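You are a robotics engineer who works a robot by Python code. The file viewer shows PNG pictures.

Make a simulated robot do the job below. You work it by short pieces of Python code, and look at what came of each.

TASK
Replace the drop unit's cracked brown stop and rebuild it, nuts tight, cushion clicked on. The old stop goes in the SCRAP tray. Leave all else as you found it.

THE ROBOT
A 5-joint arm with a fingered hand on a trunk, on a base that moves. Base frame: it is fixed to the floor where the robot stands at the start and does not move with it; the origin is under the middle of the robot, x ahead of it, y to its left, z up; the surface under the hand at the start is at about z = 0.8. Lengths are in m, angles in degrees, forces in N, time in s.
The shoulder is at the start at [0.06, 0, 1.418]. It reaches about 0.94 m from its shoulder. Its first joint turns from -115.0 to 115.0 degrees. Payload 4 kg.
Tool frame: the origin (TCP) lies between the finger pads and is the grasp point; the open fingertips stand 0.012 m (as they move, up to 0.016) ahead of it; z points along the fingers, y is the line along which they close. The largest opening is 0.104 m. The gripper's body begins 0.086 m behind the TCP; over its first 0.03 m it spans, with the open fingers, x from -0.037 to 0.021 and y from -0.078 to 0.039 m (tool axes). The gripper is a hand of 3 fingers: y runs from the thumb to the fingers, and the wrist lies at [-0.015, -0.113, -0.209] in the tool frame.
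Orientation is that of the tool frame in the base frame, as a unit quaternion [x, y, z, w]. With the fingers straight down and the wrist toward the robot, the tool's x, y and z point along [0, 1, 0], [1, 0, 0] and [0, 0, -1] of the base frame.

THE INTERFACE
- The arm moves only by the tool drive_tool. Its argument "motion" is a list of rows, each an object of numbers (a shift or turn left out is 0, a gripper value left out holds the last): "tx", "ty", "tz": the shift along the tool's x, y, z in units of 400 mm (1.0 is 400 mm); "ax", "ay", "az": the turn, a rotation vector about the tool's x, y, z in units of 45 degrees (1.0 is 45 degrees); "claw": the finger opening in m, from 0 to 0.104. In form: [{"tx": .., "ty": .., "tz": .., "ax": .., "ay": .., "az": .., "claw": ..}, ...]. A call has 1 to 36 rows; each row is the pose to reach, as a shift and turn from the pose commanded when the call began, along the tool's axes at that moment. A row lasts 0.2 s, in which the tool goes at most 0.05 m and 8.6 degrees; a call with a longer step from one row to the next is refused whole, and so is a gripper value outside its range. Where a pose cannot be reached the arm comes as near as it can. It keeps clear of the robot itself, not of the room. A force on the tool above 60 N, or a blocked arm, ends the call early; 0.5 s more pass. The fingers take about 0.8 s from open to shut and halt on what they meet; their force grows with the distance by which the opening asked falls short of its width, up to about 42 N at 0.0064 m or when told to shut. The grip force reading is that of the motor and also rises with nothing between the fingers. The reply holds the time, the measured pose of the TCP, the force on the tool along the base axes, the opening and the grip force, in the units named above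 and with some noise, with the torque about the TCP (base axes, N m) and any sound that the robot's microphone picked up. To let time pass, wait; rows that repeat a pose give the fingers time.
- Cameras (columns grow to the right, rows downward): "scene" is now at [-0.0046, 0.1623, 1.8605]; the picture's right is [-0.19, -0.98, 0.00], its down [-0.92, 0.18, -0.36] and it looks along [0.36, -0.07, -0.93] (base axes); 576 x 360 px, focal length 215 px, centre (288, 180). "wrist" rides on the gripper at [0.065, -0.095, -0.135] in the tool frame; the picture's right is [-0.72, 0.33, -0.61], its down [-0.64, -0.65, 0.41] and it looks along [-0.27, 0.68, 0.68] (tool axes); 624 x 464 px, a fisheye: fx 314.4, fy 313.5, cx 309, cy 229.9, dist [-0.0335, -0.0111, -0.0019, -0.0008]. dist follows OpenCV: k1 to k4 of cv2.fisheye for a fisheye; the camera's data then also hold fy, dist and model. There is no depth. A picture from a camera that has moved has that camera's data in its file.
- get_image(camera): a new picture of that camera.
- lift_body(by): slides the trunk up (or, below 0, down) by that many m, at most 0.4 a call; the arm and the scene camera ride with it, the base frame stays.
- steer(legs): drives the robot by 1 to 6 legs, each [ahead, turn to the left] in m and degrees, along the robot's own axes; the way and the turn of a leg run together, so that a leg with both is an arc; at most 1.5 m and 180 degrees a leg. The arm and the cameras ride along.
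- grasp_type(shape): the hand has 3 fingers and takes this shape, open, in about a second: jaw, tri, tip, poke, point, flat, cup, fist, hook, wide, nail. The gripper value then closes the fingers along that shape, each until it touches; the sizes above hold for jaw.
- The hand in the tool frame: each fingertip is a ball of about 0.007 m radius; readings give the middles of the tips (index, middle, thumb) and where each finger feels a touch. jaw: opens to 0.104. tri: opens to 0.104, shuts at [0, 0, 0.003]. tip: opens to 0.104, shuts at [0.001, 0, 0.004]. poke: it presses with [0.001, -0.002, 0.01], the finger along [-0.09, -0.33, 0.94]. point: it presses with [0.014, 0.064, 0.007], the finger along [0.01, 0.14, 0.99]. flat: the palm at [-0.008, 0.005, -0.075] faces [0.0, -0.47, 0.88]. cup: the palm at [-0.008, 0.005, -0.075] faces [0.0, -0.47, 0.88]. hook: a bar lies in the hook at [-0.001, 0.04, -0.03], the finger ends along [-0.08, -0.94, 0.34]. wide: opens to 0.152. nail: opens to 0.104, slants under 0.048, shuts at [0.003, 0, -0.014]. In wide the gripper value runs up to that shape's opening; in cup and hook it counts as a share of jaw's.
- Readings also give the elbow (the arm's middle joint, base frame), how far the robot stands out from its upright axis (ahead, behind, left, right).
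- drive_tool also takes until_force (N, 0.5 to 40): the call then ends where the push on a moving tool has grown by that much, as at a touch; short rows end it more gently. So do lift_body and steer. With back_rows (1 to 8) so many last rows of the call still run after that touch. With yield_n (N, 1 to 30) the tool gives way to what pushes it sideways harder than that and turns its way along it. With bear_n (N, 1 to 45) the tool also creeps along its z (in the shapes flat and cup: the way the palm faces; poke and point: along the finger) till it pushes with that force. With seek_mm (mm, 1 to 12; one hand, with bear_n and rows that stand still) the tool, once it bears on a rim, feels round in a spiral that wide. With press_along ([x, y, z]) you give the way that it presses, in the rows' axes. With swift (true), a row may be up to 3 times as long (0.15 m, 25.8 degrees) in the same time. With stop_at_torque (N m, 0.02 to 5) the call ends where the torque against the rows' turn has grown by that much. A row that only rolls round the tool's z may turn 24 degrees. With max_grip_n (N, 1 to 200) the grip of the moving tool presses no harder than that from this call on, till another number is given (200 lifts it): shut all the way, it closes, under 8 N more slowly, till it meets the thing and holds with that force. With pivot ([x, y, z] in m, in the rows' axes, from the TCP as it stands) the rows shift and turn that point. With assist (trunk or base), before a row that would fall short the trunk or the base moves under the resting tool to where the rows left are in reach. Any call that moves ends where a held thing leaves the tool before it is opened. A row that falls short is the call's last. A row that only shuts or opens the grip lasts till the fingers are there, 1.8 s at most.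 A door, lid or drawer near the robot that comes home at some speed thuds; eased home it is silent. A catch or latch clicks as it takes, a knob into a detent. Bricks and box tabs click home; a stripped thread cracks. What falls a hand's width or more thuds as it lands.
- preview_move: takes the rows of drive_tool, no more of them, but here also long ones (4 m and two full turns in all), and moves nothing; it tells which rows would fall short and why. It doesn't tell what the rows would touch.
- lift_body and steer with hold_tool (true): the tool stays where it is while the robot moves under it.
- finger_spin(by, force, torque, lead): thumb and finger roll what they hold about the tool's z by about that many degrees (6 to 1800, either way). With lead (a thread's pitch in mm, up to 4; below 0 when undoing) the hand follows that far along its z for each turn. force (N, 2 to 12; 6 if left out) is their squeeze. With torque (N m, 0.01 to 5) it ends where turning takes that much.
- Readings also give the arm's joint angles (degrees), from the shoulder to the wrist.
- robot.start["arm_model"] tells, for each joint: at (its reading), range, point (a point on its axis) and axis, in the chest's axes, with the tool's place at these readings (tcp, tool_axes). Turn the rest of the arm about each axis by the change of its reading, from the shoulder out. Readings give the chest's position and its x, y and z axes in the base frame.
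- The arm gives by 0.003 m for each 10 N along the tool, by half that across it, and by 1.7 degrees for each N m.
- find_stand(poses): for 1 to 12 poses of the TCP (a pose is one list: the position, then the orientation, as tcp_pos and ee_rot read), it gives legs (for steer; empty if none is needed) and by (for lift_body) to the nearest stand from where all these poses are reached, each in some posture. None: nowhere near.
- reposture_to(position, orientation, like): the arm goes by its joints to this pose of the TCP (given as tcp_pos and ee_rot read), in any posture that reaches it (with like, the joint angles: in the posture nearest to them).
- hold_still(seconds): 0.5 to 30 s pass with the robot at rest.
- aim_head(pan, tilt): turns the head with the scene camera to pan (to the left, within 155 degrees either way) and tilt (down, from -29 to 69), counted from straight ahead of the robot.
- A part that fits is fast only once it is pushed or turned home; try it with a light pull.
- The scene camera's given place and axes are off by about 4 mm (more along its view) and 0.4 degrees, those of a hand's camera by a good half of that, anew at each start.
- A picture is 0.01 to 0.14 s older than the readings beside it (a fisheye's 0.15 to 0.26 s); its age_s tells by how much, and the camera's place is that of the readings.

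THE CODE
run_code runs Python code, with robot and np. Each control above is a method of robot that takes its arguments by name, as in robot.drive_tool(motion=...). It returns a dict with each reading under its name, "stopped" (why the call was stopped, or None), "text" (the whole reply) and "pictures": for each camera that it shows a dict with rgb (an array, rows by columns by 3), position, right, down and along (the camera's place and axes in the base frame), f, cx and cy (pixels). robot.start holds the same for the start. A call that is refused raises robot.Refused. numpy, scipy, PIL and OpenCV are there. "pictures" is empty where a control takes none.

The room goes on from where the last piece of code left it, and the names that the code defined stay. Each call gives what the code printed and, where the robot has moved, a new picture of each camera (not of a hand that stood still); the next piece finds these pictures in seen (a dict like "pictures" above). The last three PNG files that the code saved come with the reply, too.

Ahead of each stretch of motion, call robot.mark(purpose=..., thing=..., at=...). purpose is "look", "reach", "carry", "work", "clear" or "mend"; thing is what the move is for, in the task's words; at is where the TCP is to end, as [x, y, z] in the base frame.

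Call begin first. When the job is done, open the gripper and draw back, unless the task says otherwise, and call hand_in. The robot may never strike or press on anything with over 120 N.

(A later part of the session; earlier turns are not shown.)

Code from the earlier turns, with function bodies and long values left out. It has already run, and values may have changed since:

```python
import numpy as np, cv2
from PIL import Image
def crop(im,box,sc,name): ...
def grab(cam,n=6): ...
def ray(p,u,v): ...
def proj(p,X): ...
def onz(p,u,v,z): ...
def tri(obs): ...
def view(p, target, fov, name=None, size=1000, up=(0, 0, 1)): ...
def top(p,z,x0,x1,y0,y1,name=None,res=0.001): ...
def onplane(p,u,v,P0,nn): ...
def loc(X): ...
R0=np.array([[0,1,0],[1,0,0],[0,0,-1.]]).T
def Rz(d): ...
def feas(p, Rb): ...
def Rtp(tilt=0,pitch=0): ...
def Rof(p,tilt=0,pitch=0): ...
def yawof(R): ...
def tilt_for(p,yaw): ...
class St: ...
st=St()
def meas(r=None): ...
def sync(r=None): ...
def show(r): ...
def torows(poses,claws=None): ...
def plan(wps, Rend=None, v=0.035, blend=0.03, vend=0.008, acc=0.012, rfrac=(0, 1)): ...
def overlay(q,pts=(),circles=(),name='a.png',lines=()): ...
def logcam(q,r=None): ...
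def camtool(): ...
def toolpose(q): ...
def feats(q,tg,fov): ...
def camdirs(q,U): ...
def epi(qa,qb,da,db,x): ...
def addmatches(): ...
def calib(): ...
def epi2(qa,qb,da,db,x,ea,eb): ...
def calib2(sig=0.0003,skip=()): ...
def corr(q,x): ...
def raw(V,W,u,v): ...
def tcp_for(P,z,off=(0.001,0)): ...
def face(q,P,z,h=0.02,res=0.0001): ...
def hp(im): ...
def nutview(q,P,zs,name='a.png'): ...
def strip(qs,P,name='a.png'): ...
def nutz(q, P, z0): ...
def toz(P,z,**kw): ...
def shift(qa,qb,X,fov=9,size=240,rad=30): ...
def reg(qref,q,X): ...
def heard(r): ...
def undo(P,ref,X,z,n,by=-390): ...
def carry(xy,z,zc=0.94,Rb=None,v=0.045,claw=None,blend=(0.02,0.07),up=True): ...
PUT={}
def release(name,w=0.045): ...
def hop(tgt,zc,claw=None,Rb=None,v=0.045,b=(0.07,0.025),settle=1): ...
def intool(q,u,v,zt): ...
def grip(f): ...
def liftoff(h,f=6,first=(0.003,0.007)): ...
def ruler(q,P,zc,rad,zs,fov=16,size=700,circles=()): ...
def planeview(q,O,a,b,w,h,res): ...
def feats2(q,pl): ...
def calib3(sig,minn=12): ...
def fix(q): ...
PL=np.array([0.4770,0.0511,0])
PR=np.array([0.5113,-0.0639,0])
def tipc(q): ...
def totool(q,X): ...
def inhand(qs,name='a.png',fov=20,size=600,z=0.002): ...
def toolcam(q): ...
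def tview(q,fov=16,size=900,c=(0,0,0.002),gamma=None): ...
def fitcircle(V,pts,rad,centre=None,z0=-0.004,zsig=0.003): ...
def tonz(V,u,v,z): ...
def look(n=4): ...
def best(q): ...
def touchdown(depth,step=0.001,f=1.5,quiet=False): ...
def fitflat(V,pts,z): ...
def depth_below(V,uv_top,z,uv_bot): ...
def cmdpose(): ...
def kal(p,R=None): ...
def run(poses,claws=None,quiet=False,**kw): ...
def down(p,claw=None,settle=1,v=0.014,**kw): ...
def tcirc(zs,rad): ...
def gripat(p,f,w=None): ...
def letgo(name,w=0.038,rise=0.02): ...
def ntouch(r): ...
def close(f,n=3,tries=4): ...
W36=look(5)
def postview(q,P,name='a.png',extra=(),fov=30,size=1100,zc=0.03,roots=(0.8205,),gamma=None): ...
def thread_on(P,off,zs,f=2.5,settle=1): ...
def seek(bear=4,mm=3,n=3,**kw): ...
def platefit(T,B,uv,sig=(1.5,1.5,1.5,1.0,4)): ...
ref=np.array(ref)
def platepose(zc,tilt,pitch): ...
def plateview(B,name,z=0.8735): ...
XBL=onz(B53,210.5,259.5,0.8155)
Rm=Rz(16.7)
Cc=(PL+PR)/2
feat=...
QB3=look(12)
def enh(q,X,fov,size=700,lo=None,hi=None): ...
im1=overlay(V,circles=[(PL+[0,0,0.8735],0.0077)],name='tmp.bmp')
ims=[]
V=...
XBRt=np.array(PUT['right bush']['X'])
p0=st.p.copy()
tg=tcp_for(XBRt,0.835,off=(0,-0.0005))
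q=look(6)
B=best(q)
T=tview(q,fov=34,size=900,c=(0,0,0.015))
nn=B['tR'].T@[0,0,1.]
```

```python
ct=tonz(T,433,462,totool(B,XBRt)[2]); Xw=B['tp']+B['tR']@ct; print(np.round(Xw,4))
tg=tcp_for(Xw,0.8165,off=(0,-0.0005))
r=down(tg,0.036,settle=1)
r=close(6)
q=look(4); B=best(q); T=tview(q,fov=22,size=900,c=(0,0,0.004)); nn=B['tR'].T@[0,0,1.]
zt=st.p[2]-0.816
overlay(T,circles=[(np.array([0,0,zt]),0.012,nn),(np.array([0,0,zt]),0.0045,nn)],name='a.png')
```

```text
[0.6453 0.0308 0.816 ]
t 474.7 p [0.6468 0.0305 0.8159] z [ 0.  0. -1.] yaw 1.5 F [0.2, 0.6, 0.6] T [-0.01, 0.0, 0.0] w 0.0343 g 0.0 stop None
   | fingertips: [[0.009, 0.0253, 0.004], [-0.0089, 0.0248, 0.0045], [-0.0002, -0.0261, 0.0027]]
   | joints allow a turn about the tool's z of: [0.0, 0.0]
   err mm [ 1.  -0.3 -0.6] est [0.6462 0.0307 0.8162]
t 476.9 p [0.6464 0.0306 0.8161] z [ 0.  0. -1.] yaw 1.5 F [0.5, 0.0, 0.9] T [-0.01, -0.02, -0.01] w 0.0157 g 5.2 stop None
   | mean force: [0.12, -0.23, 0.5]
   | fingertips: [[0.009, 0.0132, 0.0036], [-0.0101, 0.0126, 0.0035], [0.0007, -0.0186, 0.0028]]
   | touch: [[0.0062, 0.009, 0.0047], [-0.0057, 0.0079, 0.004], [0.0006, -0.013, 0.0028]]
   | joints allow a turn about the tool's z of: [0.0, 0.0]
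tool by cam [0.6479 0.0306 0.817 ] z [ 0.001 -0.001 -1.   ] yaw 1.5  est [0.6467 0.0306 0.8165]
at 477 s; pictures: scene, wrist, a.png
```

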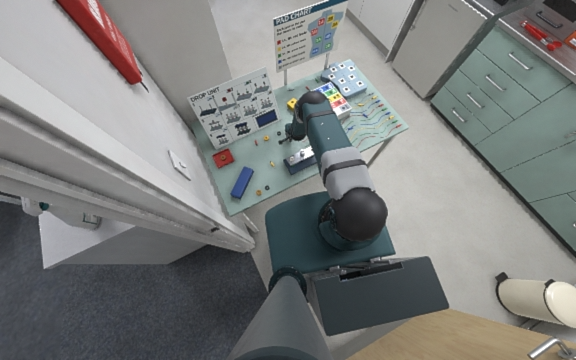

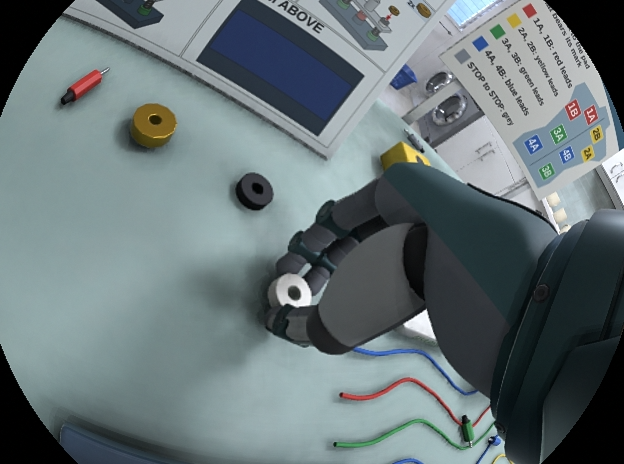

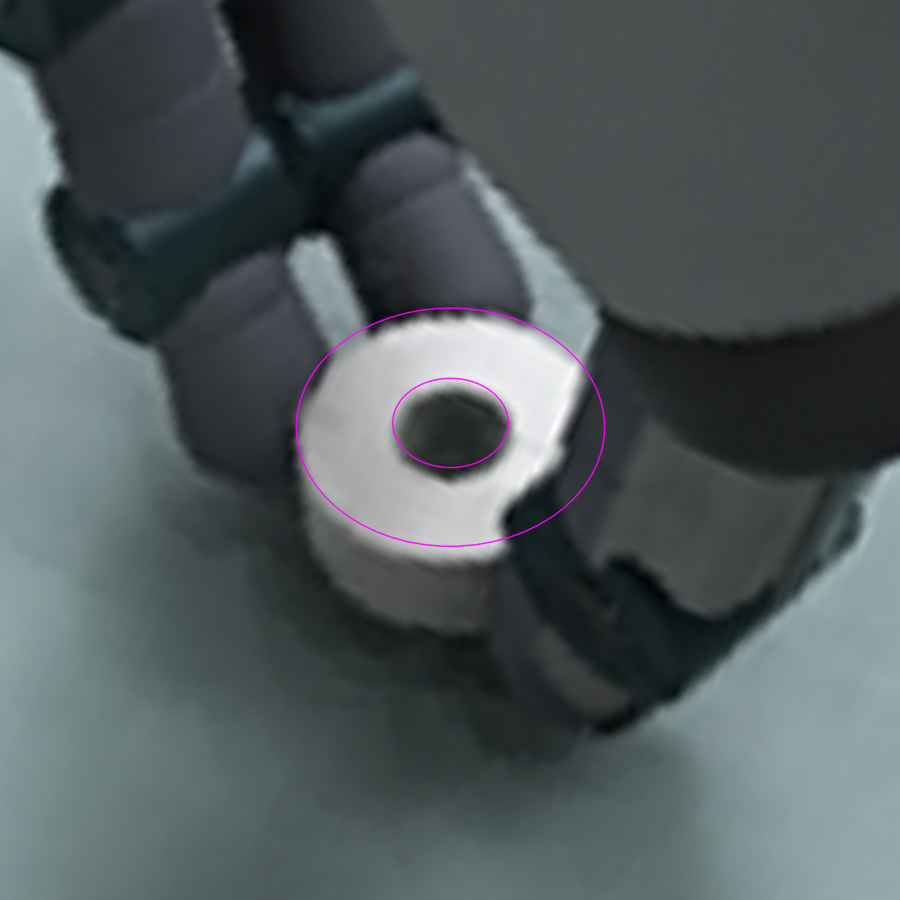

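```python
def circum(r):
    F=np.array(r['fingertips'])[:,:2]; A=2*(F[1:]-F[0]); b=(F[1:]**2).sum(1)-(F[0]**2).sum(); cc=np.linalg.solve(A,b); return np.round(cc*1000,1),round(np.linalg.norm(F[0]-cc)*1000,1)
c=tonz(T,453,433,0.0005); print(c,circum(st.last)); off=(0.0,-0.0014)
tg=tcp_for(PR,0.9275,off=off)
robot.mark(purpose='carry',thing='right bush',at=[float(v) for v in tcp_for(PR,0.888,off=off)])
r=hop(tg,0.955,Rb=R0,v=0.04,b=(0.07,0.02),settle=2)
q=look(6); B=best(q); nn=B['tR'].T@[0,0,1.]
T,B=postview(q,PR,'a.png',extra=[(c,0.012,nn),(c,0.0045,nn),(totool(B,PR+[0,0,0.8735]),0.0077,nn)],fov=26,size=1100,zc=0.02,roots=(0.8735,))
print('post top in tool',totool(B,PR+[0,0,0.9063]),circum(st.last)); W67=q
```

```text
[ 0.00043105 -0.00105227  0.0005    ] (array([-0.1, -1.4]), np.float64(17.2))
t 479.7 p [ 0.513  -0.062   0.9277] z [ 0.006  0.002 -1.   ] yaw -10.0 F [0.1, -0.4, 0.0] T [-0.01, -0.03, 0.0] w 0.014 g 4.2 stop None
   | mean force: [-0.14, 0.13, -0.22]
   | fingertips: [[0.009, 0.0132, 0.0036], [-0.0101, 0.0126, 0.0035], [-0.0002, -0.0185, 0.0027]]
   | touch: [[0.0072, 0.0085, 0.0037], [-0.007, 0.0089, 0.0045], [0.0012, -0.0129, 0.0034]]
   | joints allow a turn about the tool's z of: [0.0, 0.0]
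   err mm [0.3 2.1 0.2] est [ 0.5129 -0.0625  0.9277]
tool by cam [ 0.5118 -0.0619  0.928 ] z [ 0.004  0.003 -1.   ] yaw -10.13  est [ 0.5124 -0.0622  0.9278]
post top in tool [-0.00195693 -0.00088088  0.02149198] (array([-0.1, -1.3]), np.float64(17.2))
at 480 s; pictures: scene, wrist, a.png
```

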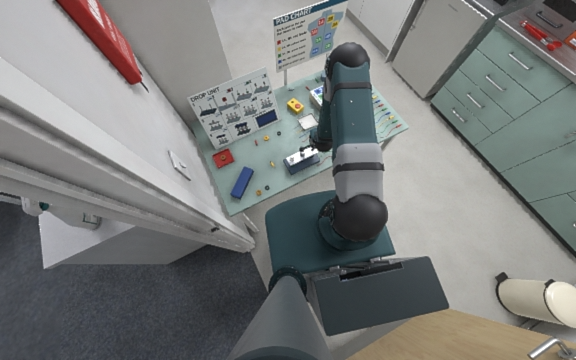

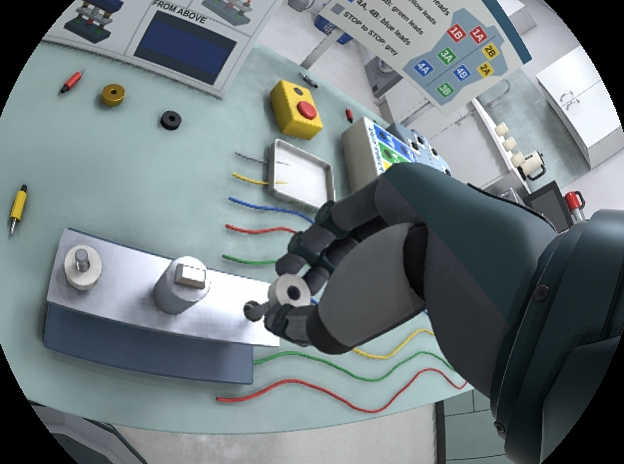

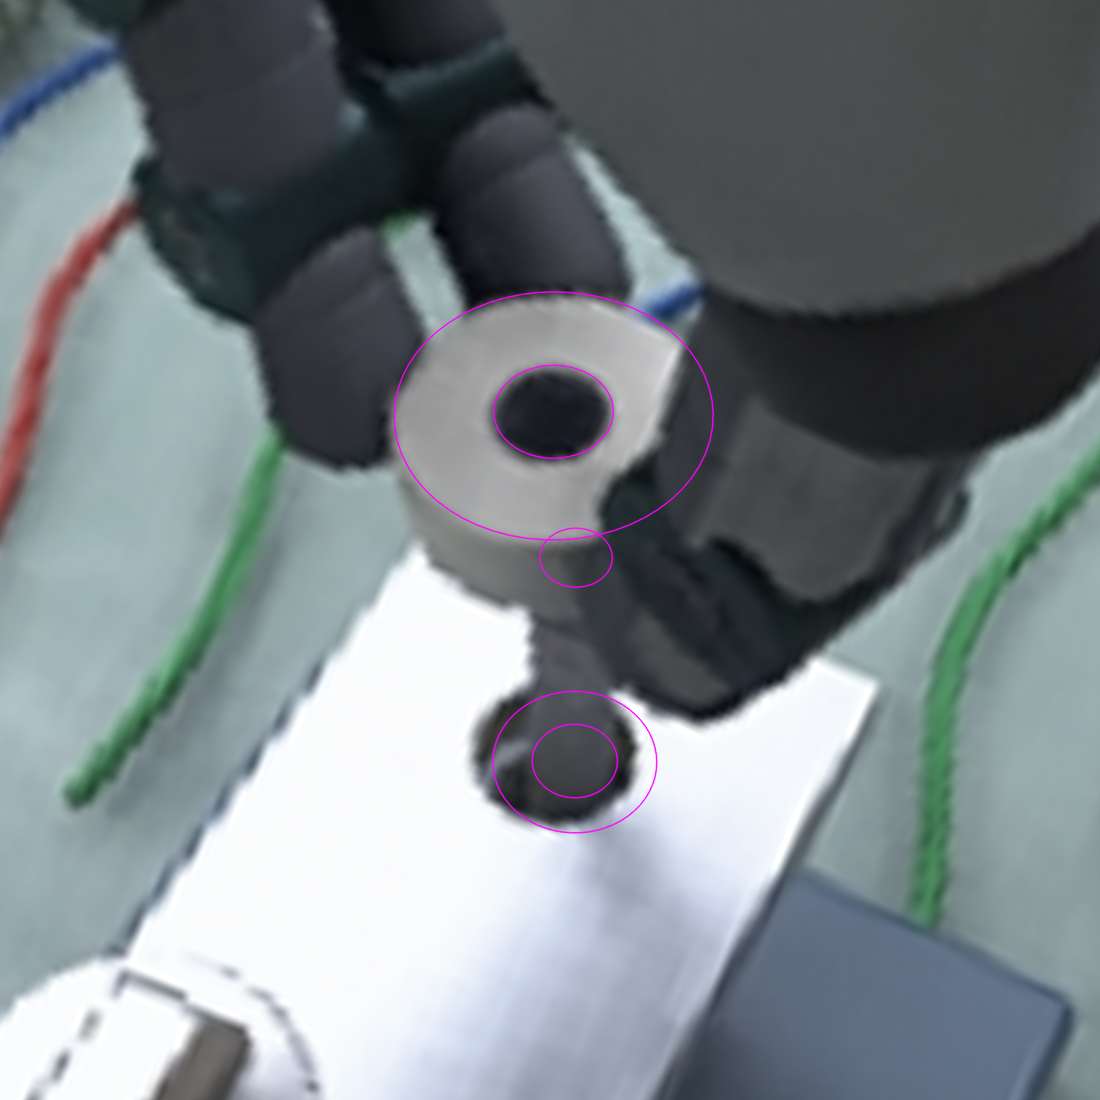

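```python
off=(0.0003,-0.0011); Pc=PR+np.array([0.0003,0.0002,0])
r=thread_on(Pc,off,[0.9262,0.925,0.9235,0.922,0.9205,0.919,0.917,0.914,0.910],f=2.5,settle=1)
q=look(6); B=best(q); nn=B['tR'].T@[0,0,1.]
T,B=postview(q,PR,'a.png',extra=[(c,0.012,nn),(c,0.0045,nn)],fov=26,size=1100,zc=0.015,roots=(0.8735,))
print('post top in tool',totool(B,PR+[0,0,0.9063]))
```

```text
t 481.9 p [ 0.5134 -0.0659  0.9107] z [ 0.003 -0.    -1.   ] yaw -10.1 F [-0.2, -0.4, 0.0] T [0.02, 0.0, 0.02] w 0.0144 g 4.5 stop None
   | fingertips: [[0.009, 0.0132, 0.0036], [-0.0101, 0.0126, 0.0035], [-0.0002, -0.0185, 0.0027]]
   | touch: [[0.0069, 0.0083, 0.0039], [-0.0061, 0.0074, 0.0038], [0.0006, -0.013, 0.003]]
   | joints allow a turn about the tool's z of: [0.0, 0.0]
   err mm [ 0.8 -1.7  0.7] est [ 0.513  -0.0649  0.9103]
tool by cam [ 0.5125 -0.0649  0.9096] z [ 0.002  0.002 -1.   ] yaw -10.2  est [ 0.5128 -0.0649  0.9101]
post top in tool [ 0.00071321 -0.00168204  0.00378845]
at 482 s; pictures: scene, wrist, a.png
```

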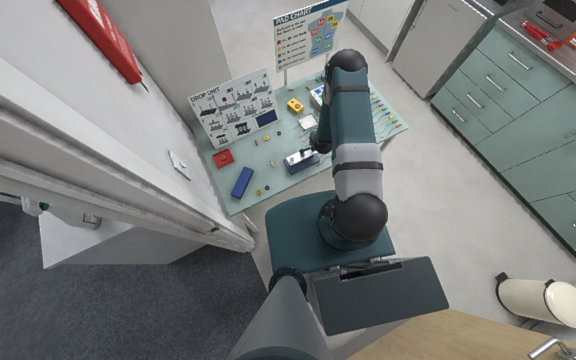

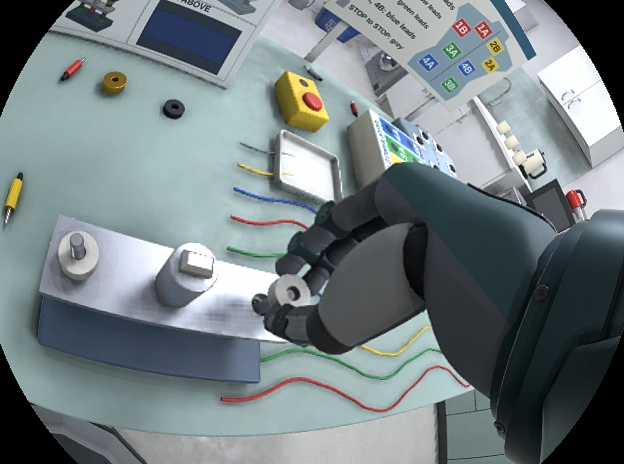

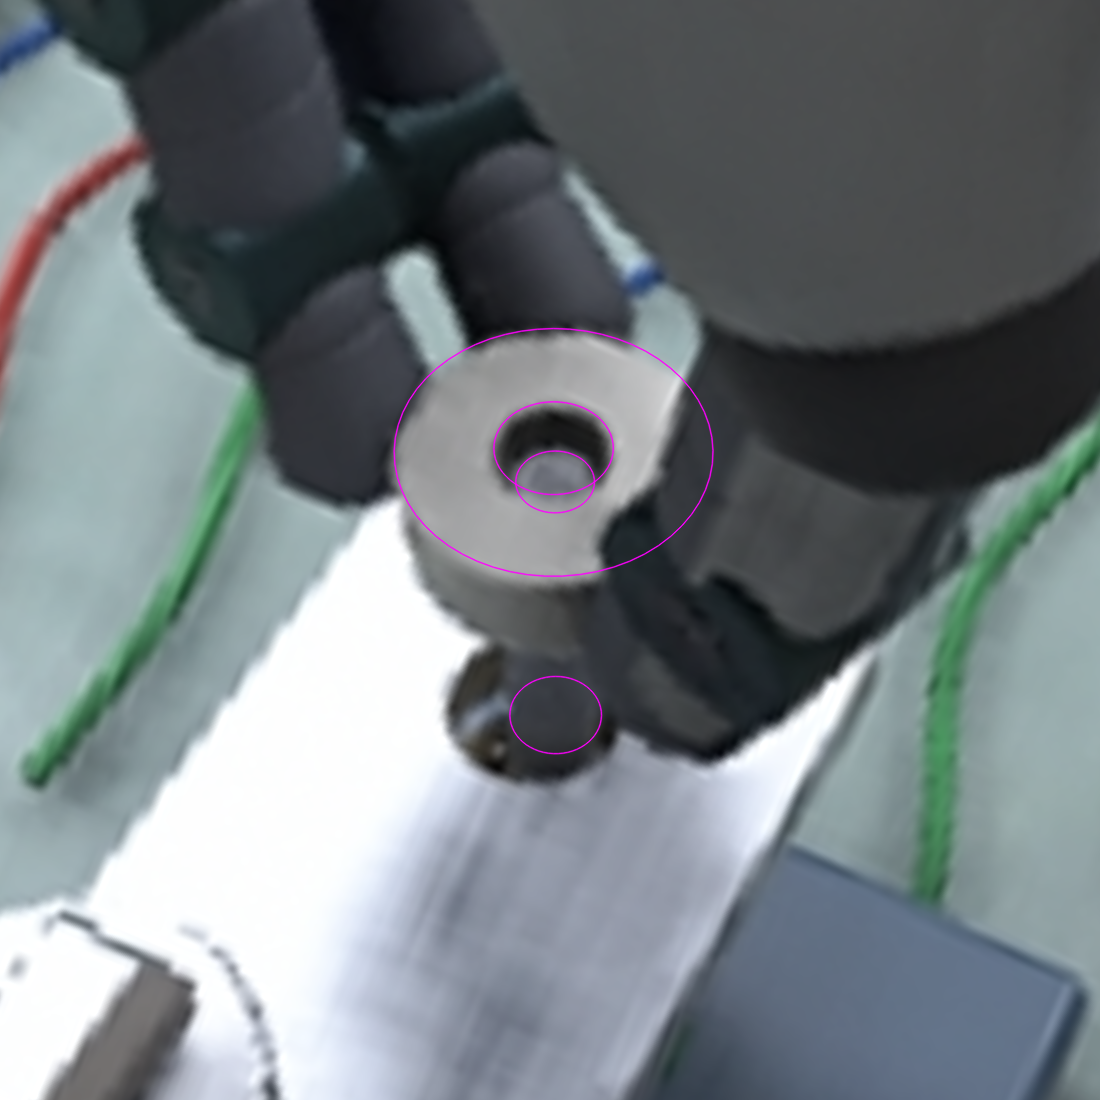

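```python
W68=q
p0=st.p.copy()
ps=[np.array([p0[0],p0[1],z]) for z in (0.905,0.900,0.896,0.8935,0.892,0.8908,0.8896,0.8884,0.887,0.8858,0.8858)]
r=run([(p,feas(p,st.R)) for p in ps],until_force=2.2)
q=look(6); B=best(q); nn=B['tR'].T@[0,0,1.]; W69=q
T,B=postview(q,PR,'a.png',extra=[(c,0.012,nn),(totool(B,PR+[0,0,0.8735]),0.012,nn),(totool(B,PR+[0,0,0.8825]),0.012,nn)],fov=26,size=1000,zc=0.005,roots=())
def stackview(B,P,zs,fov=16,size=800,rad=0.012,zc=0.888):
    V=view(B,P+[0,0,zc],fov,size=size); return overlay(V,circles=[(P+[0,0,z],rad) for z in zs]+[(P+[0,0,0.9063],0.003)],name='tmp.bmp')
Image.fromarray(np.hstack([stackview(best(W68),PL,(0.8735,0.8825),fov=20),stackview(B,PL,(0.8735,0.8825),fov=20)])).save('b.png')
```

```text
t 484.1 p [ 0.5126 -0.0658  0.8891] z [ 0.004  0.001 -1.   ] yaw -10.0 F [0.2, -0.6, 0.6] T [0.0, -0.02, 0.02] w 0.0148 g 4.8 stop stopped in row 8: the force on the tool changed by as much as was asked; the commanded pose now lies on the row's line, as far along as the tool got
   | fingertips: [[0.009, 0.0132, 0.0036], [-0.0101, 0.0126, 0.0035], [-0.0002, -0.0185, 0.0027]]
   | touch: [[0.0067, 0.0084, 0.0036], [-0.0062, 0.0074, 0.0037], [0.0008, -0.0139, 0.0025]]
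   | joints allow a turn about the tool's z of: [0.0, 0.0]
   | stopped in row 8: the force on the tool changed by as much as was asked; the commanded pose now lies on the row's line, as far along as the tool got
   err mm [-0.2 -0.9  3.3] est [ 0.5128 -0.0649  0.8891]
tool by cam [ 0.5124 -0.0636  0.8895] z [ 0.002  0.002 -1.   ] yaw -10.1  est [ 0.5127 -0.0644  0.8894]
at 484 s; pictures: scene, wrist, a.png, b.png
```

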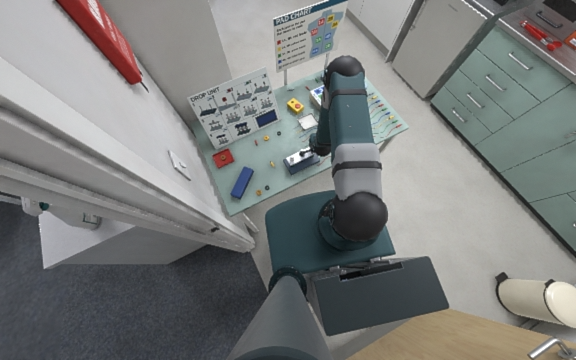

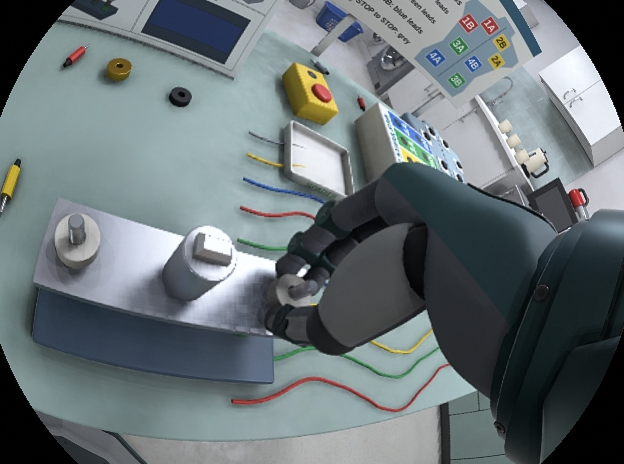

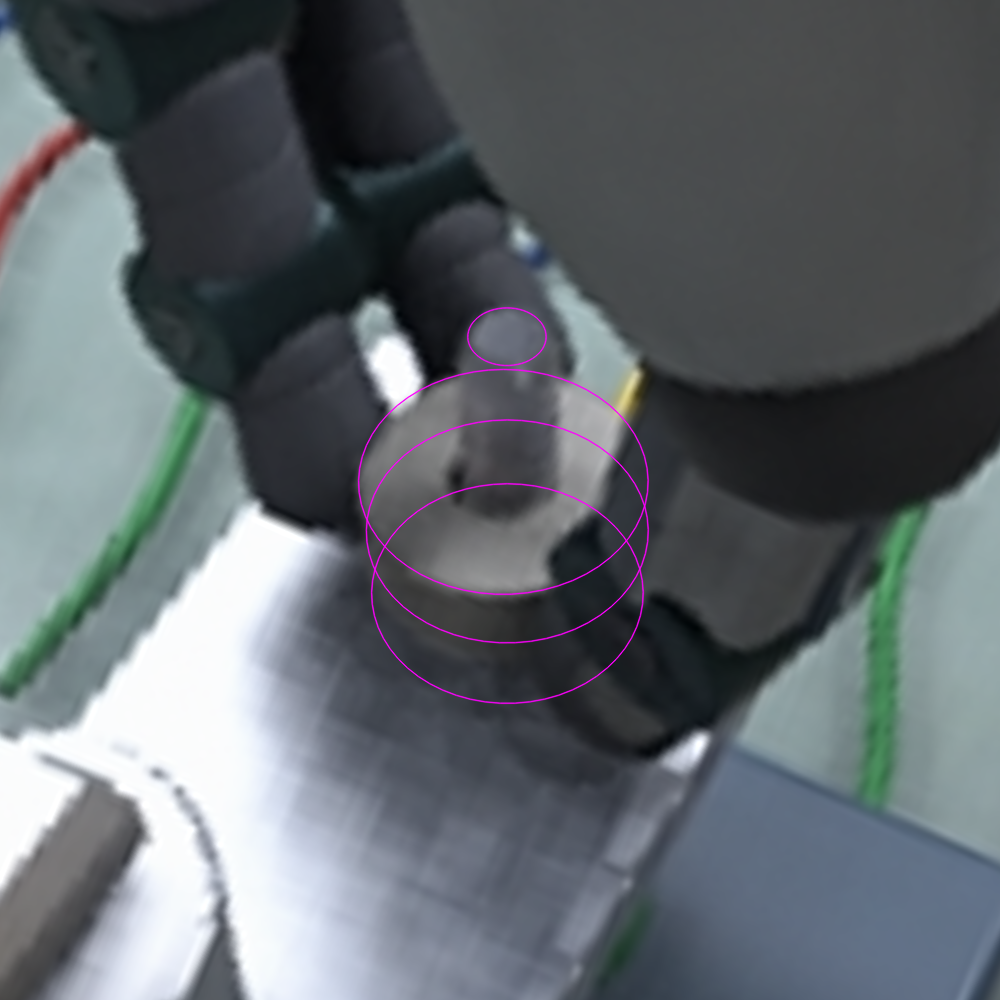

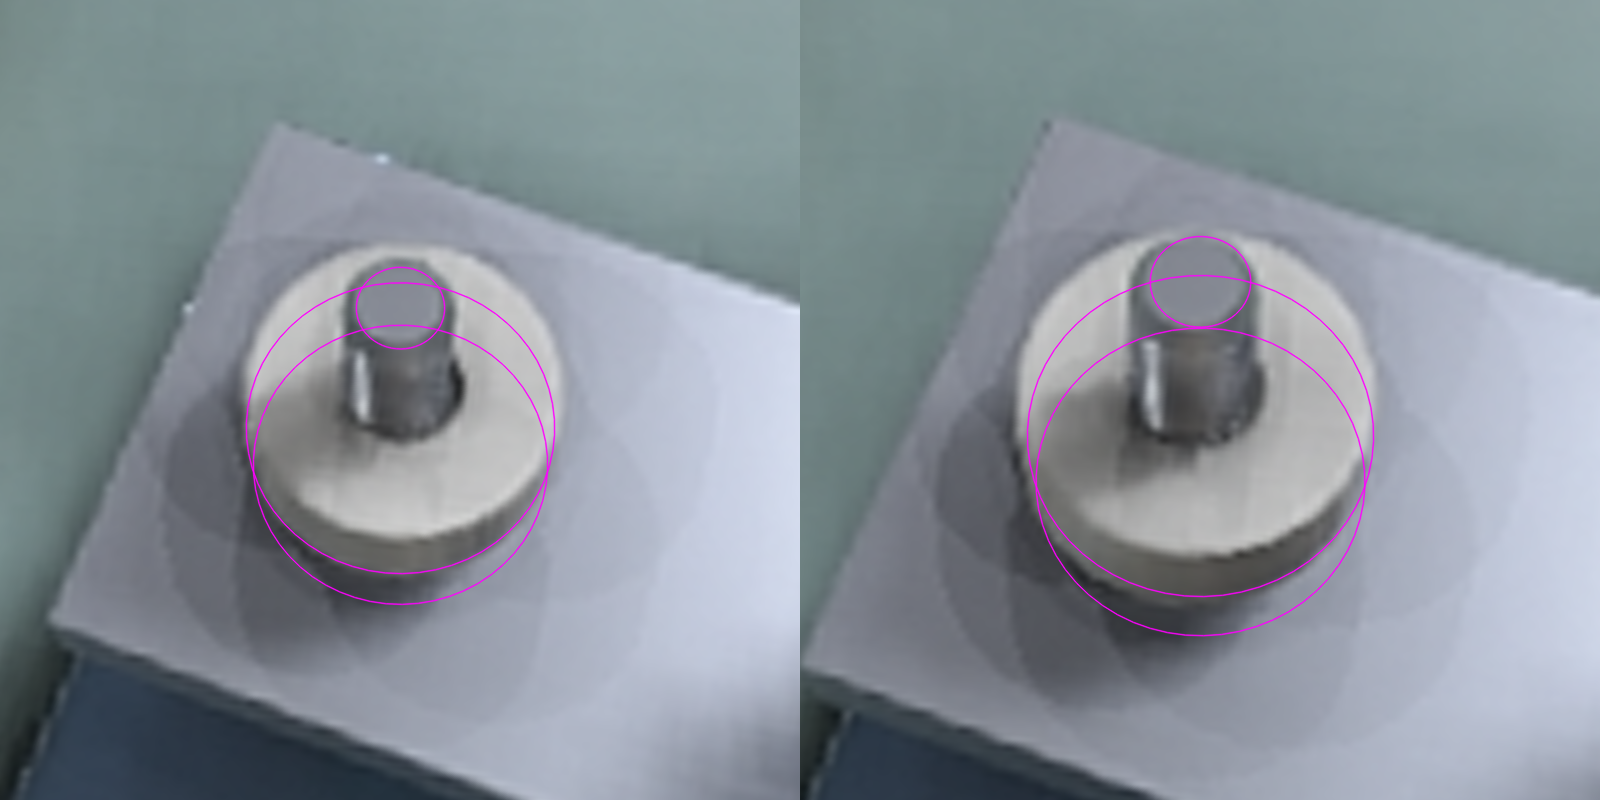

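```python
Bq=best(W69)
for nm,nq in (('W31','W69'),('W33','W69'),('W30','W67'),('W32','W68')):
    A=best(globals()[nm]); Bq=best(globals()[nq]); print(nm,np.round(A['tp'],4),nq)
    for k,X in list(feat.items())+[('boss',Cc+[0,0,0.916]),('base NL2',Cc+Rm@[-0.045,0.09,0]+[0,0,0.82])]:
        s,cc=shift(A,Bq,X,fov=9,rad=40)
        d=(X-Bq['position']); d/=np.linalg.norm(d); h=s-d*s[2]/d[2]
        if cc>0.6: print('   %-10s'%k,np.round(h[:2]*1000,1),round(float(cc),2),np.round(d[:2]/-d[2],2))
ims=[]
for nm in ('W33','W69'):
    Q=best(globals()[nm]); im=top(Q,0.8735,0.43,0.53,-0.04,0.09,None,0.00015)
    def px(X): return (int(round((0.09-X[1])/0.00015)),int(round((0.53-X[0])/0.00015)))
    cv2.circle(im,px(PL),51,(255,0,255),1)
    cv2.polylines(im,[np.array([px(ref[0]),px(ref[1]),px(ref[2]),px(ref[0]+ref[2]-ref[1])])],True,(255,0,255),1); ims.append(im)
Image.fromarray(np.hstack(ims)).save('a.png')
```

```text
W31 [ 0.5095 -0.0628  0.8925] W69
   plate FL   [1.  0.5] 0.81 [0.41 0.4 ]
   plate NL   [ 0.4 -0.2] 0.87 [0.11 0.32]
   base NL    [-1.1 -0.3] 0.82 [-0.01  0.23]
   base NR    [-0.8 -1.4] 0.9 [ 0.21 -0.58]
   boss       [ 1.9 -0.7] 0.83 [ 0.57 -0.19]
   base NL2   [-1.2 -0.4] 0.86 [-0.02  0.25]
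W33 [ 0.5128 -0.0655  0.8934] W69
   plate FL   [ 0.8 -0.5] 0.83 [0.41 0.4 ]
   plate NL   [ 0.9 -0.1] 0.88 [0.11 0.32]
   base NL    [-0.6 -0.3] 0.89 [-0.01  0.23]
   base NR    [-0.5  0.6] 0.93 [ 0.21 -0.58]
   post top L [-0.8 -0.4] 0.64 [0.38 0.3 ]
   boss       [ 1.1 -0.1] 0.92 [ 0.57 -0.19]
   base NL2   [-0.5 -0.3] 0.91 [-0.02  0.25]
W30 [ 0.5137 -0.0642  0.9215] W67
   plate FL   [2.8 0.7] 0.77 [0.33 0.31]
   plate NL   [2.7 1.1] 0.79 [0.09 0.24]
   base FL    [ 3.5 -0.3] 0.77 [0.34 0.3 ]
   base NL    [1.1 1.2] 0.85 [-0.01  0.19]
   base NR    [0.9 0.9] 0.94 [ 0.18 -0.5 ]
   boss       [2.8 0.9] 0.71 [ 0.43 -0.16]
   base NL2   [1.1 1.3] 0.86 [-0.02  0.2 ]
W32 [ 0.5107 -0.0629  0.9071] W68
   plate FL   [ 0.5 -0.1] 0.81 [0.36 0.36]
   plate NL   [ 0.9 -0.9] 0.82 [0.1  0.28]
   plate NR   [0.4 5. ] 0.82 [ 0.36 -0.61]
   base NL    [ 0.1 -0.5] 0.88 [-0.01  0.21]
   base NR    [-0.7  1.8] 0.94 [ 0.19 -0.53]
   boss       [0.7 0.5] 0.88 [ 0.48 -0.16]
   base NL2   [-0.1 -0.5] 0.9 [-0.02  0.23]
at 484 s; pictures: a.png
```

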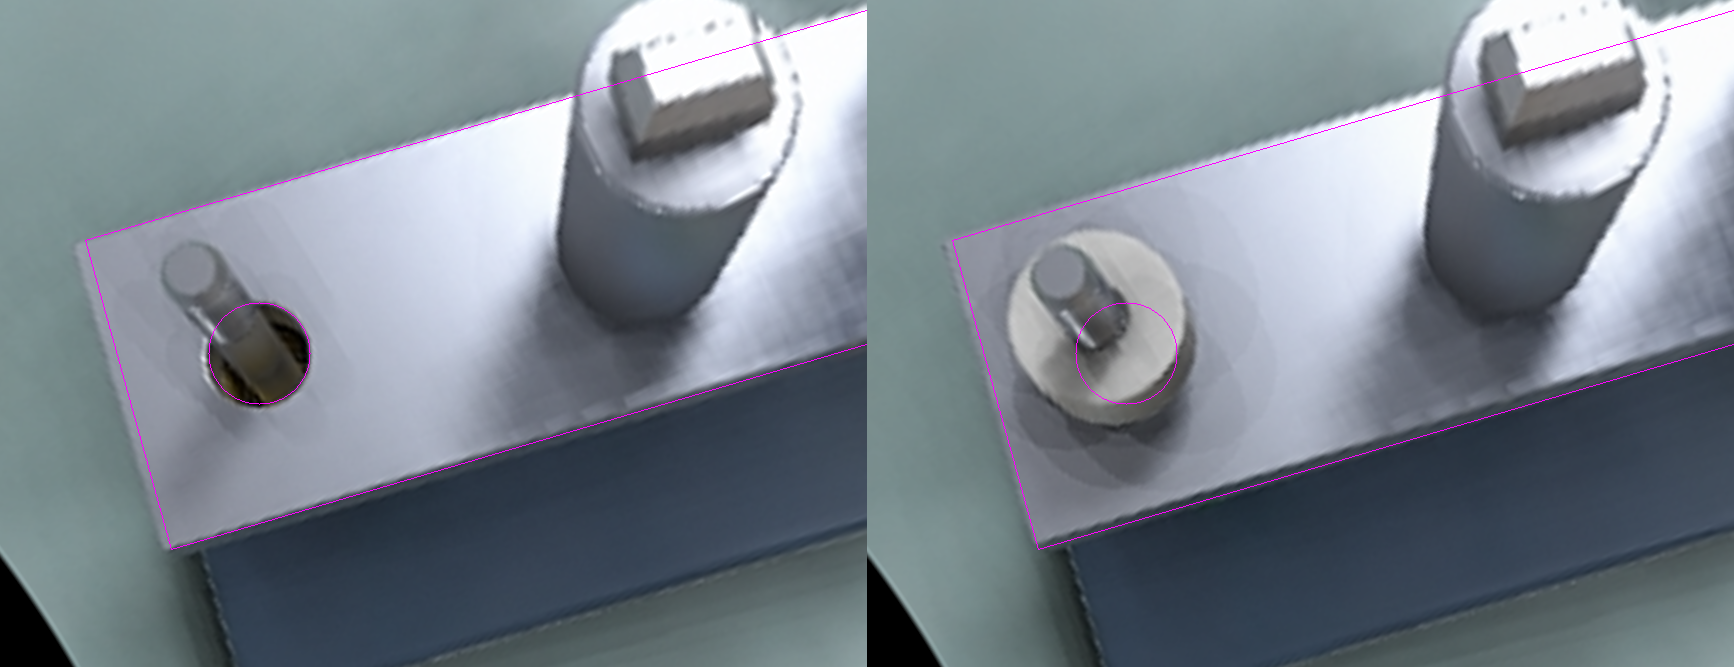

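```python
p0=st.p.copy()
robot.mark(purpose='clear',thing='right bush',at=[float(p0[0]),float(p0[1]),0.903])
r=run([(p0,st.R)]*2+[(p0+[0,0,0.004],st.R)],[0.028,0.044,0.048],quiet=True)
Xboss=Cc+np.array([0.0016,0.0002,0]); tg=tcp_for(Xboss,0.903,off=(0,-0.0008)); print(tg)
robot.mark(purpose='mend',thing='plate',at=[float(v) for v in tg])
ps=plan([[p0[0],p0[1],0.9055],tg],feas(tg,R0),v=0.02,blend=0.01,vend=0.005,acc=0.006); ps+=[ps[-1]]*2
r=run(ps,[0.048]*(len(ps)-2)+[0.040]*2)
q=look(6); B=best(q); W70=q; nn=B['tR'].T@[0,0,1.]
T=tview(q,fov=30,size=900,c=(0,0,0.0)); overlay(T,circles=[(totool(B,Xboss+[0,0,0.913]),0.0125,nn)],name='a.png'); print(totool(B,Xboss+[0,0,0.913]))
```

```text
[ 0.49654904 -0.00623909  0.903     ]
t 488.7 p [ 0.497  -0.0062  0.9058] z [ 0.006 -0.    -1.   ] yaw -3.0 F [-1.0, 0.9, 0.2] T [0.01, 0.01, 0.0] w 0.0384 g 0.1 stop None
   | mean force: [-0.02, -0.07, -0.1]
   | fingertips: [[0.0088, 0.0273, 0.004], [-0.0087, 0.0268, 0.0041], [0.0006, -0.0273, 0.003]]
   | joints allow a turn about the tool's z of: [0.0, 0.0]
   err mm [0.5 0.  2.8] est [ 0.4968 -0.0062  0.9045]
tool by cam [ 0.4973 -0.0064  0.9044] z [ 0.006 -0.    -1.   ] yaw -2.98  est [ 0.4969 -0.0063  0.9045]
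[ 1.48281295e-05 -1.14523004e-03 -8.55418527e-03]
at 489 s; pictures: scene, wrist, a.png
```

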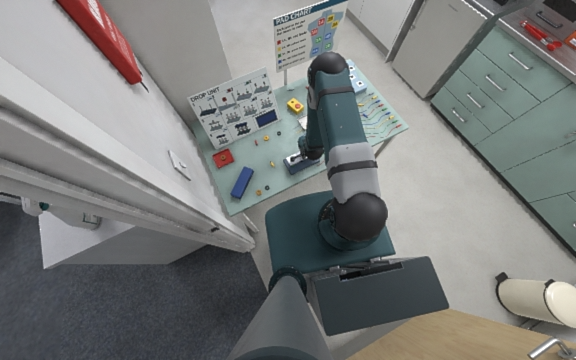

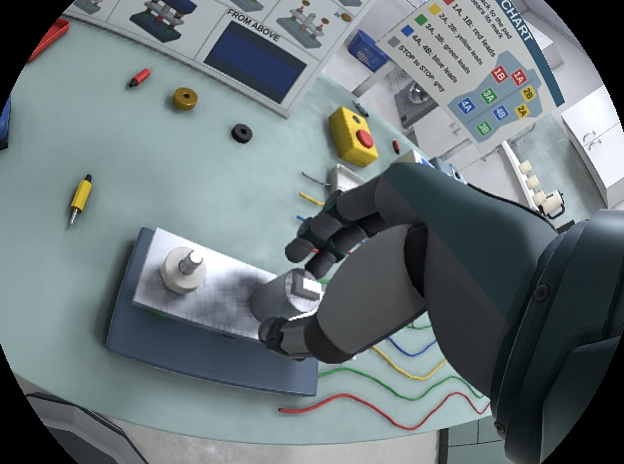

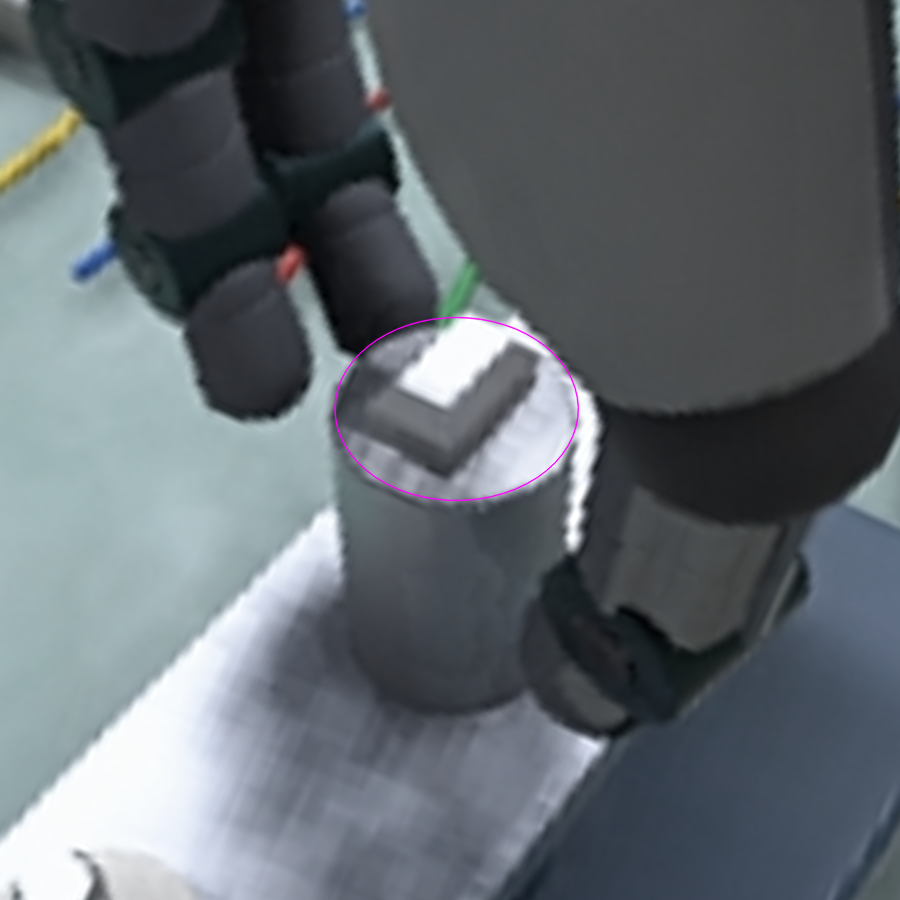

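```python
r=close(8)
q=look(6); B=best(q); W71=q
def plateshift(qa,qb):
    A=best(qa); Bq=best(qb)
    for k,X in list(feat.items())+[('base NL2',Cc+Rm@[-0.045,0.09,0]+[0,0,0.82])]:
        if k in ('hole R','plate FR'): continue
        s,cc=shift(A,Bq,X,fov=9,rad=40)
        d=(X-Bq['position']); d/=np.linalg.norm(d); h=s-d*s[2]/d[2]
        if cc>0.6: print('   %-10s'%k,np.round(h[:2]*1000,1),round(float(cc),2),np.round(d[:2]/-d[2],2))
plateshift(W70,W71); print('vs original'); plateshift(W36,W71)
Image.fromarray(np.hstack([stackview(best(W70),PL,(0.8735,0.8825),fov=20),stackview(B,PL,(0.8735,0.8825),fov=20)])).save('b.png')
```

```text
t 490.0 p [ 0.497  -0.0062  0.9058] z [ 0.006 -0.    -1.   ] yaw -3.0 F [0.2, -0.4, 1.1] T [-0.01, -0.01, -0.01] w 0.0179 g 8.5 stop None
   | mean force: [0.46, -0.19, 0.16]
   | fingertips: [[0.0089, 0.0159, 0.0039], [-0.0088, 0.0154, 0.0038], [-0.0001, -0.0195, 0.0027]]
   | touch: [[0.0068, 0.0098, 0.0041], [-0.0061, 0.0104, 0.0037], [0.0002, -0.0142, 0.0024]]
   | joints allow a turn about the tool's z of: [0.0, 0.0]
tool by cam [ 0.4973 -0.0064  0.9043] z [ 0.006 -0.    -1.   ] yaw -2.99  est [ 0.4969 -0.0063  0.9045]
   plate FL   [-0.8  0.1] 0.97 [0.53 0.09]
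   plate NL   [-0.9 -0.1] 0.95 [0.25 0.01]
   base FL    [-0.8  0.1] 0.97 [0.49 0.13]
   base NL    [-0.3  0.2] 0.91 [ 0.11 -0.  ]
   base NR    [-0.3  0.2] 0.93 [ 0.31 -0.76]
   post top L [-0.6  0.1] 0.95 [ 0.53 -0.09]
   base NL2   [-0.3  0.2] 0.91 [0.09 0.02]
vs original
   plate FL   [-0.  -0.1] 0.84 [0.53 0.09]
   plate NL   [ 0.3 -0. ] 0.91 [0.25 0.01]
   base FL    [ 5.5 -0.7] 0.78 [0.49 0.13]
   base NL    [-1.7  1. ] 0.84 [ 0.11 -0.  ]
   base NR    [-1.   0.7] 0.85 [ 0.31 -0.76]
   base NL2   [-1.1  0.4] 0.8 [0.09 0.02]
at 490 s; pictures: scene, wrist, b.png
```

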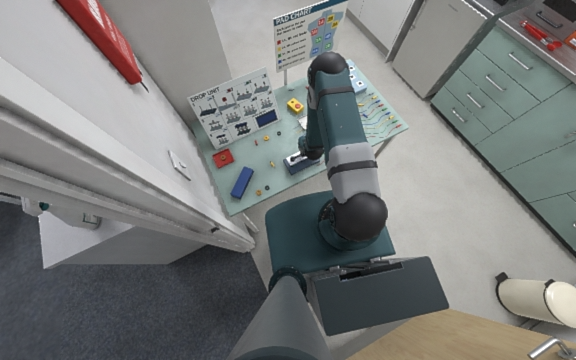

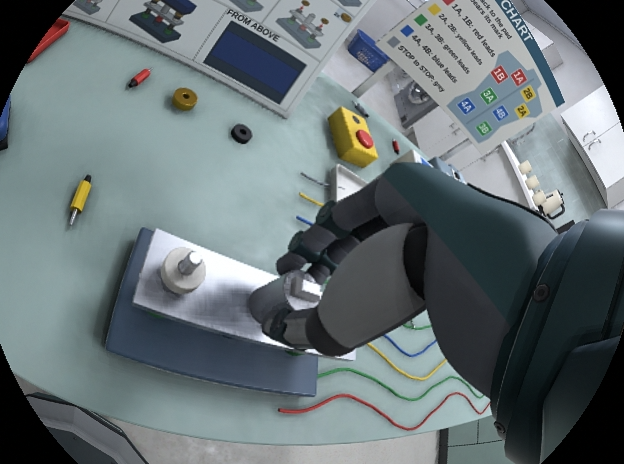

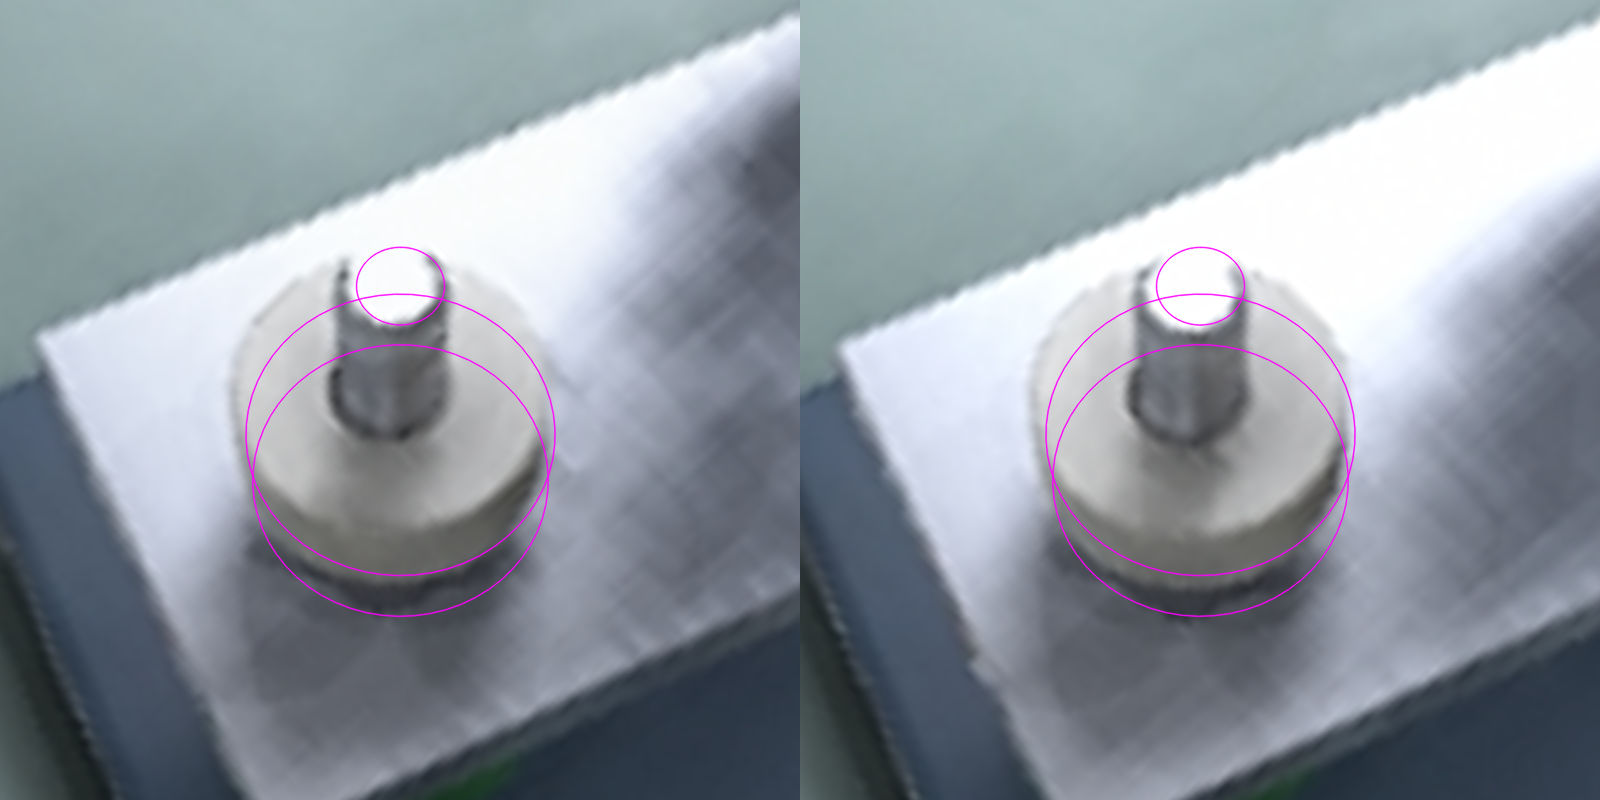

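```python
p0=st.p.copy(); d=np.array([-0.0018,-0.0002,0])
robot.mark(purpose='mend',thing='plate',at=[float(v) for v in p0+d])
r=run([(p0+d*k,st.R) for k in (0.35,0.7,1,1,1)])
q=look(6); B=best(q); W72=q
plateshift(W71,W72); print('vs original'); plateshift(W36,W72)
Image.fromarray(np.hstack([stackview(best(W71),PL,(0.8735,0.8825),fov=20),stackview(B,PL,(0.8735,0.8825),fov=20)])).save('b.png')
```

```text
t 491.2 p [ 0.4951 -0.0076  0.9042] z [ 0.007 -0.002 -1.   ] yaw -2.9 F [1.4, 0.0, 3.7] T [-0.02, 0.0, -0.02] w 0.0177 g 8.4 stop None
   | mean force: [1.15, -0.01, 2.57]
   | fingertips: [[0.0095, 0.0145, 0.0039], [-0.0081, 0.0143, 0.0032], [0.0003, -0.0186, 0.003]]
   | touch: [[0.0063, 0.0096, 0.0045], [-0.0065, 0.0103, 0.0043], [0.0003, -0.014, 0.0031]]
   | joints allow a turn about the tool's z of: [0.0, 0.0]
   err mm [-0.  -1.1 -0.3] est [ 0.4951 -0.0065  0.9045]
tool by cam [ 0.4955 -0.0068  0.9046] z [ 0.006  0.    -1.   ] yaw -2.92  est [ 0.4951 -0.0065  0.9045]
   plate FL   [-0.  -0.1] 0.98 [0.54 0.09]
   plate NL   [-0.4 -0.2] 0.94 [0.26 0.01]
   plate NR   [-0.2 -0.7] 0.94 [ 0.53 -0.91]
   base FL    [ 0.5 -0. ] 0.98 [0.5  0.13]
   base NL    [ 0.3 -0.2] 0.92 [0.12 0.  ]
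   base NR    [ 0.6 -0.9] 0.95 [ 0.32 -0.76]
   post top L [-0.  -0.3] 0.65 [ 0.54 -0.08]
   base NL2   [ 0.3 -0.1] 0.91 [0.1  0.02]
vs original
   plate FL   [-0.  -0.2] 0.84 [0.54 0.09]
   plate NL   [-0.1 -0.1] 0.9 [0.26 0.01]
   base FL    [ 6.1 -0.7] 0.8 [0.5  0.13]
   base NL    [-1.4  0.8] 0.84 [0.12 0.  ]
   base NR    [-0.3 -0.2] 0.86 [ 0.32 -0.76]
   base NL2   [-0.7  0.2] 0.78 [0.1  0.02]
at 491 s; pictures: scene, wrist, b.png
```

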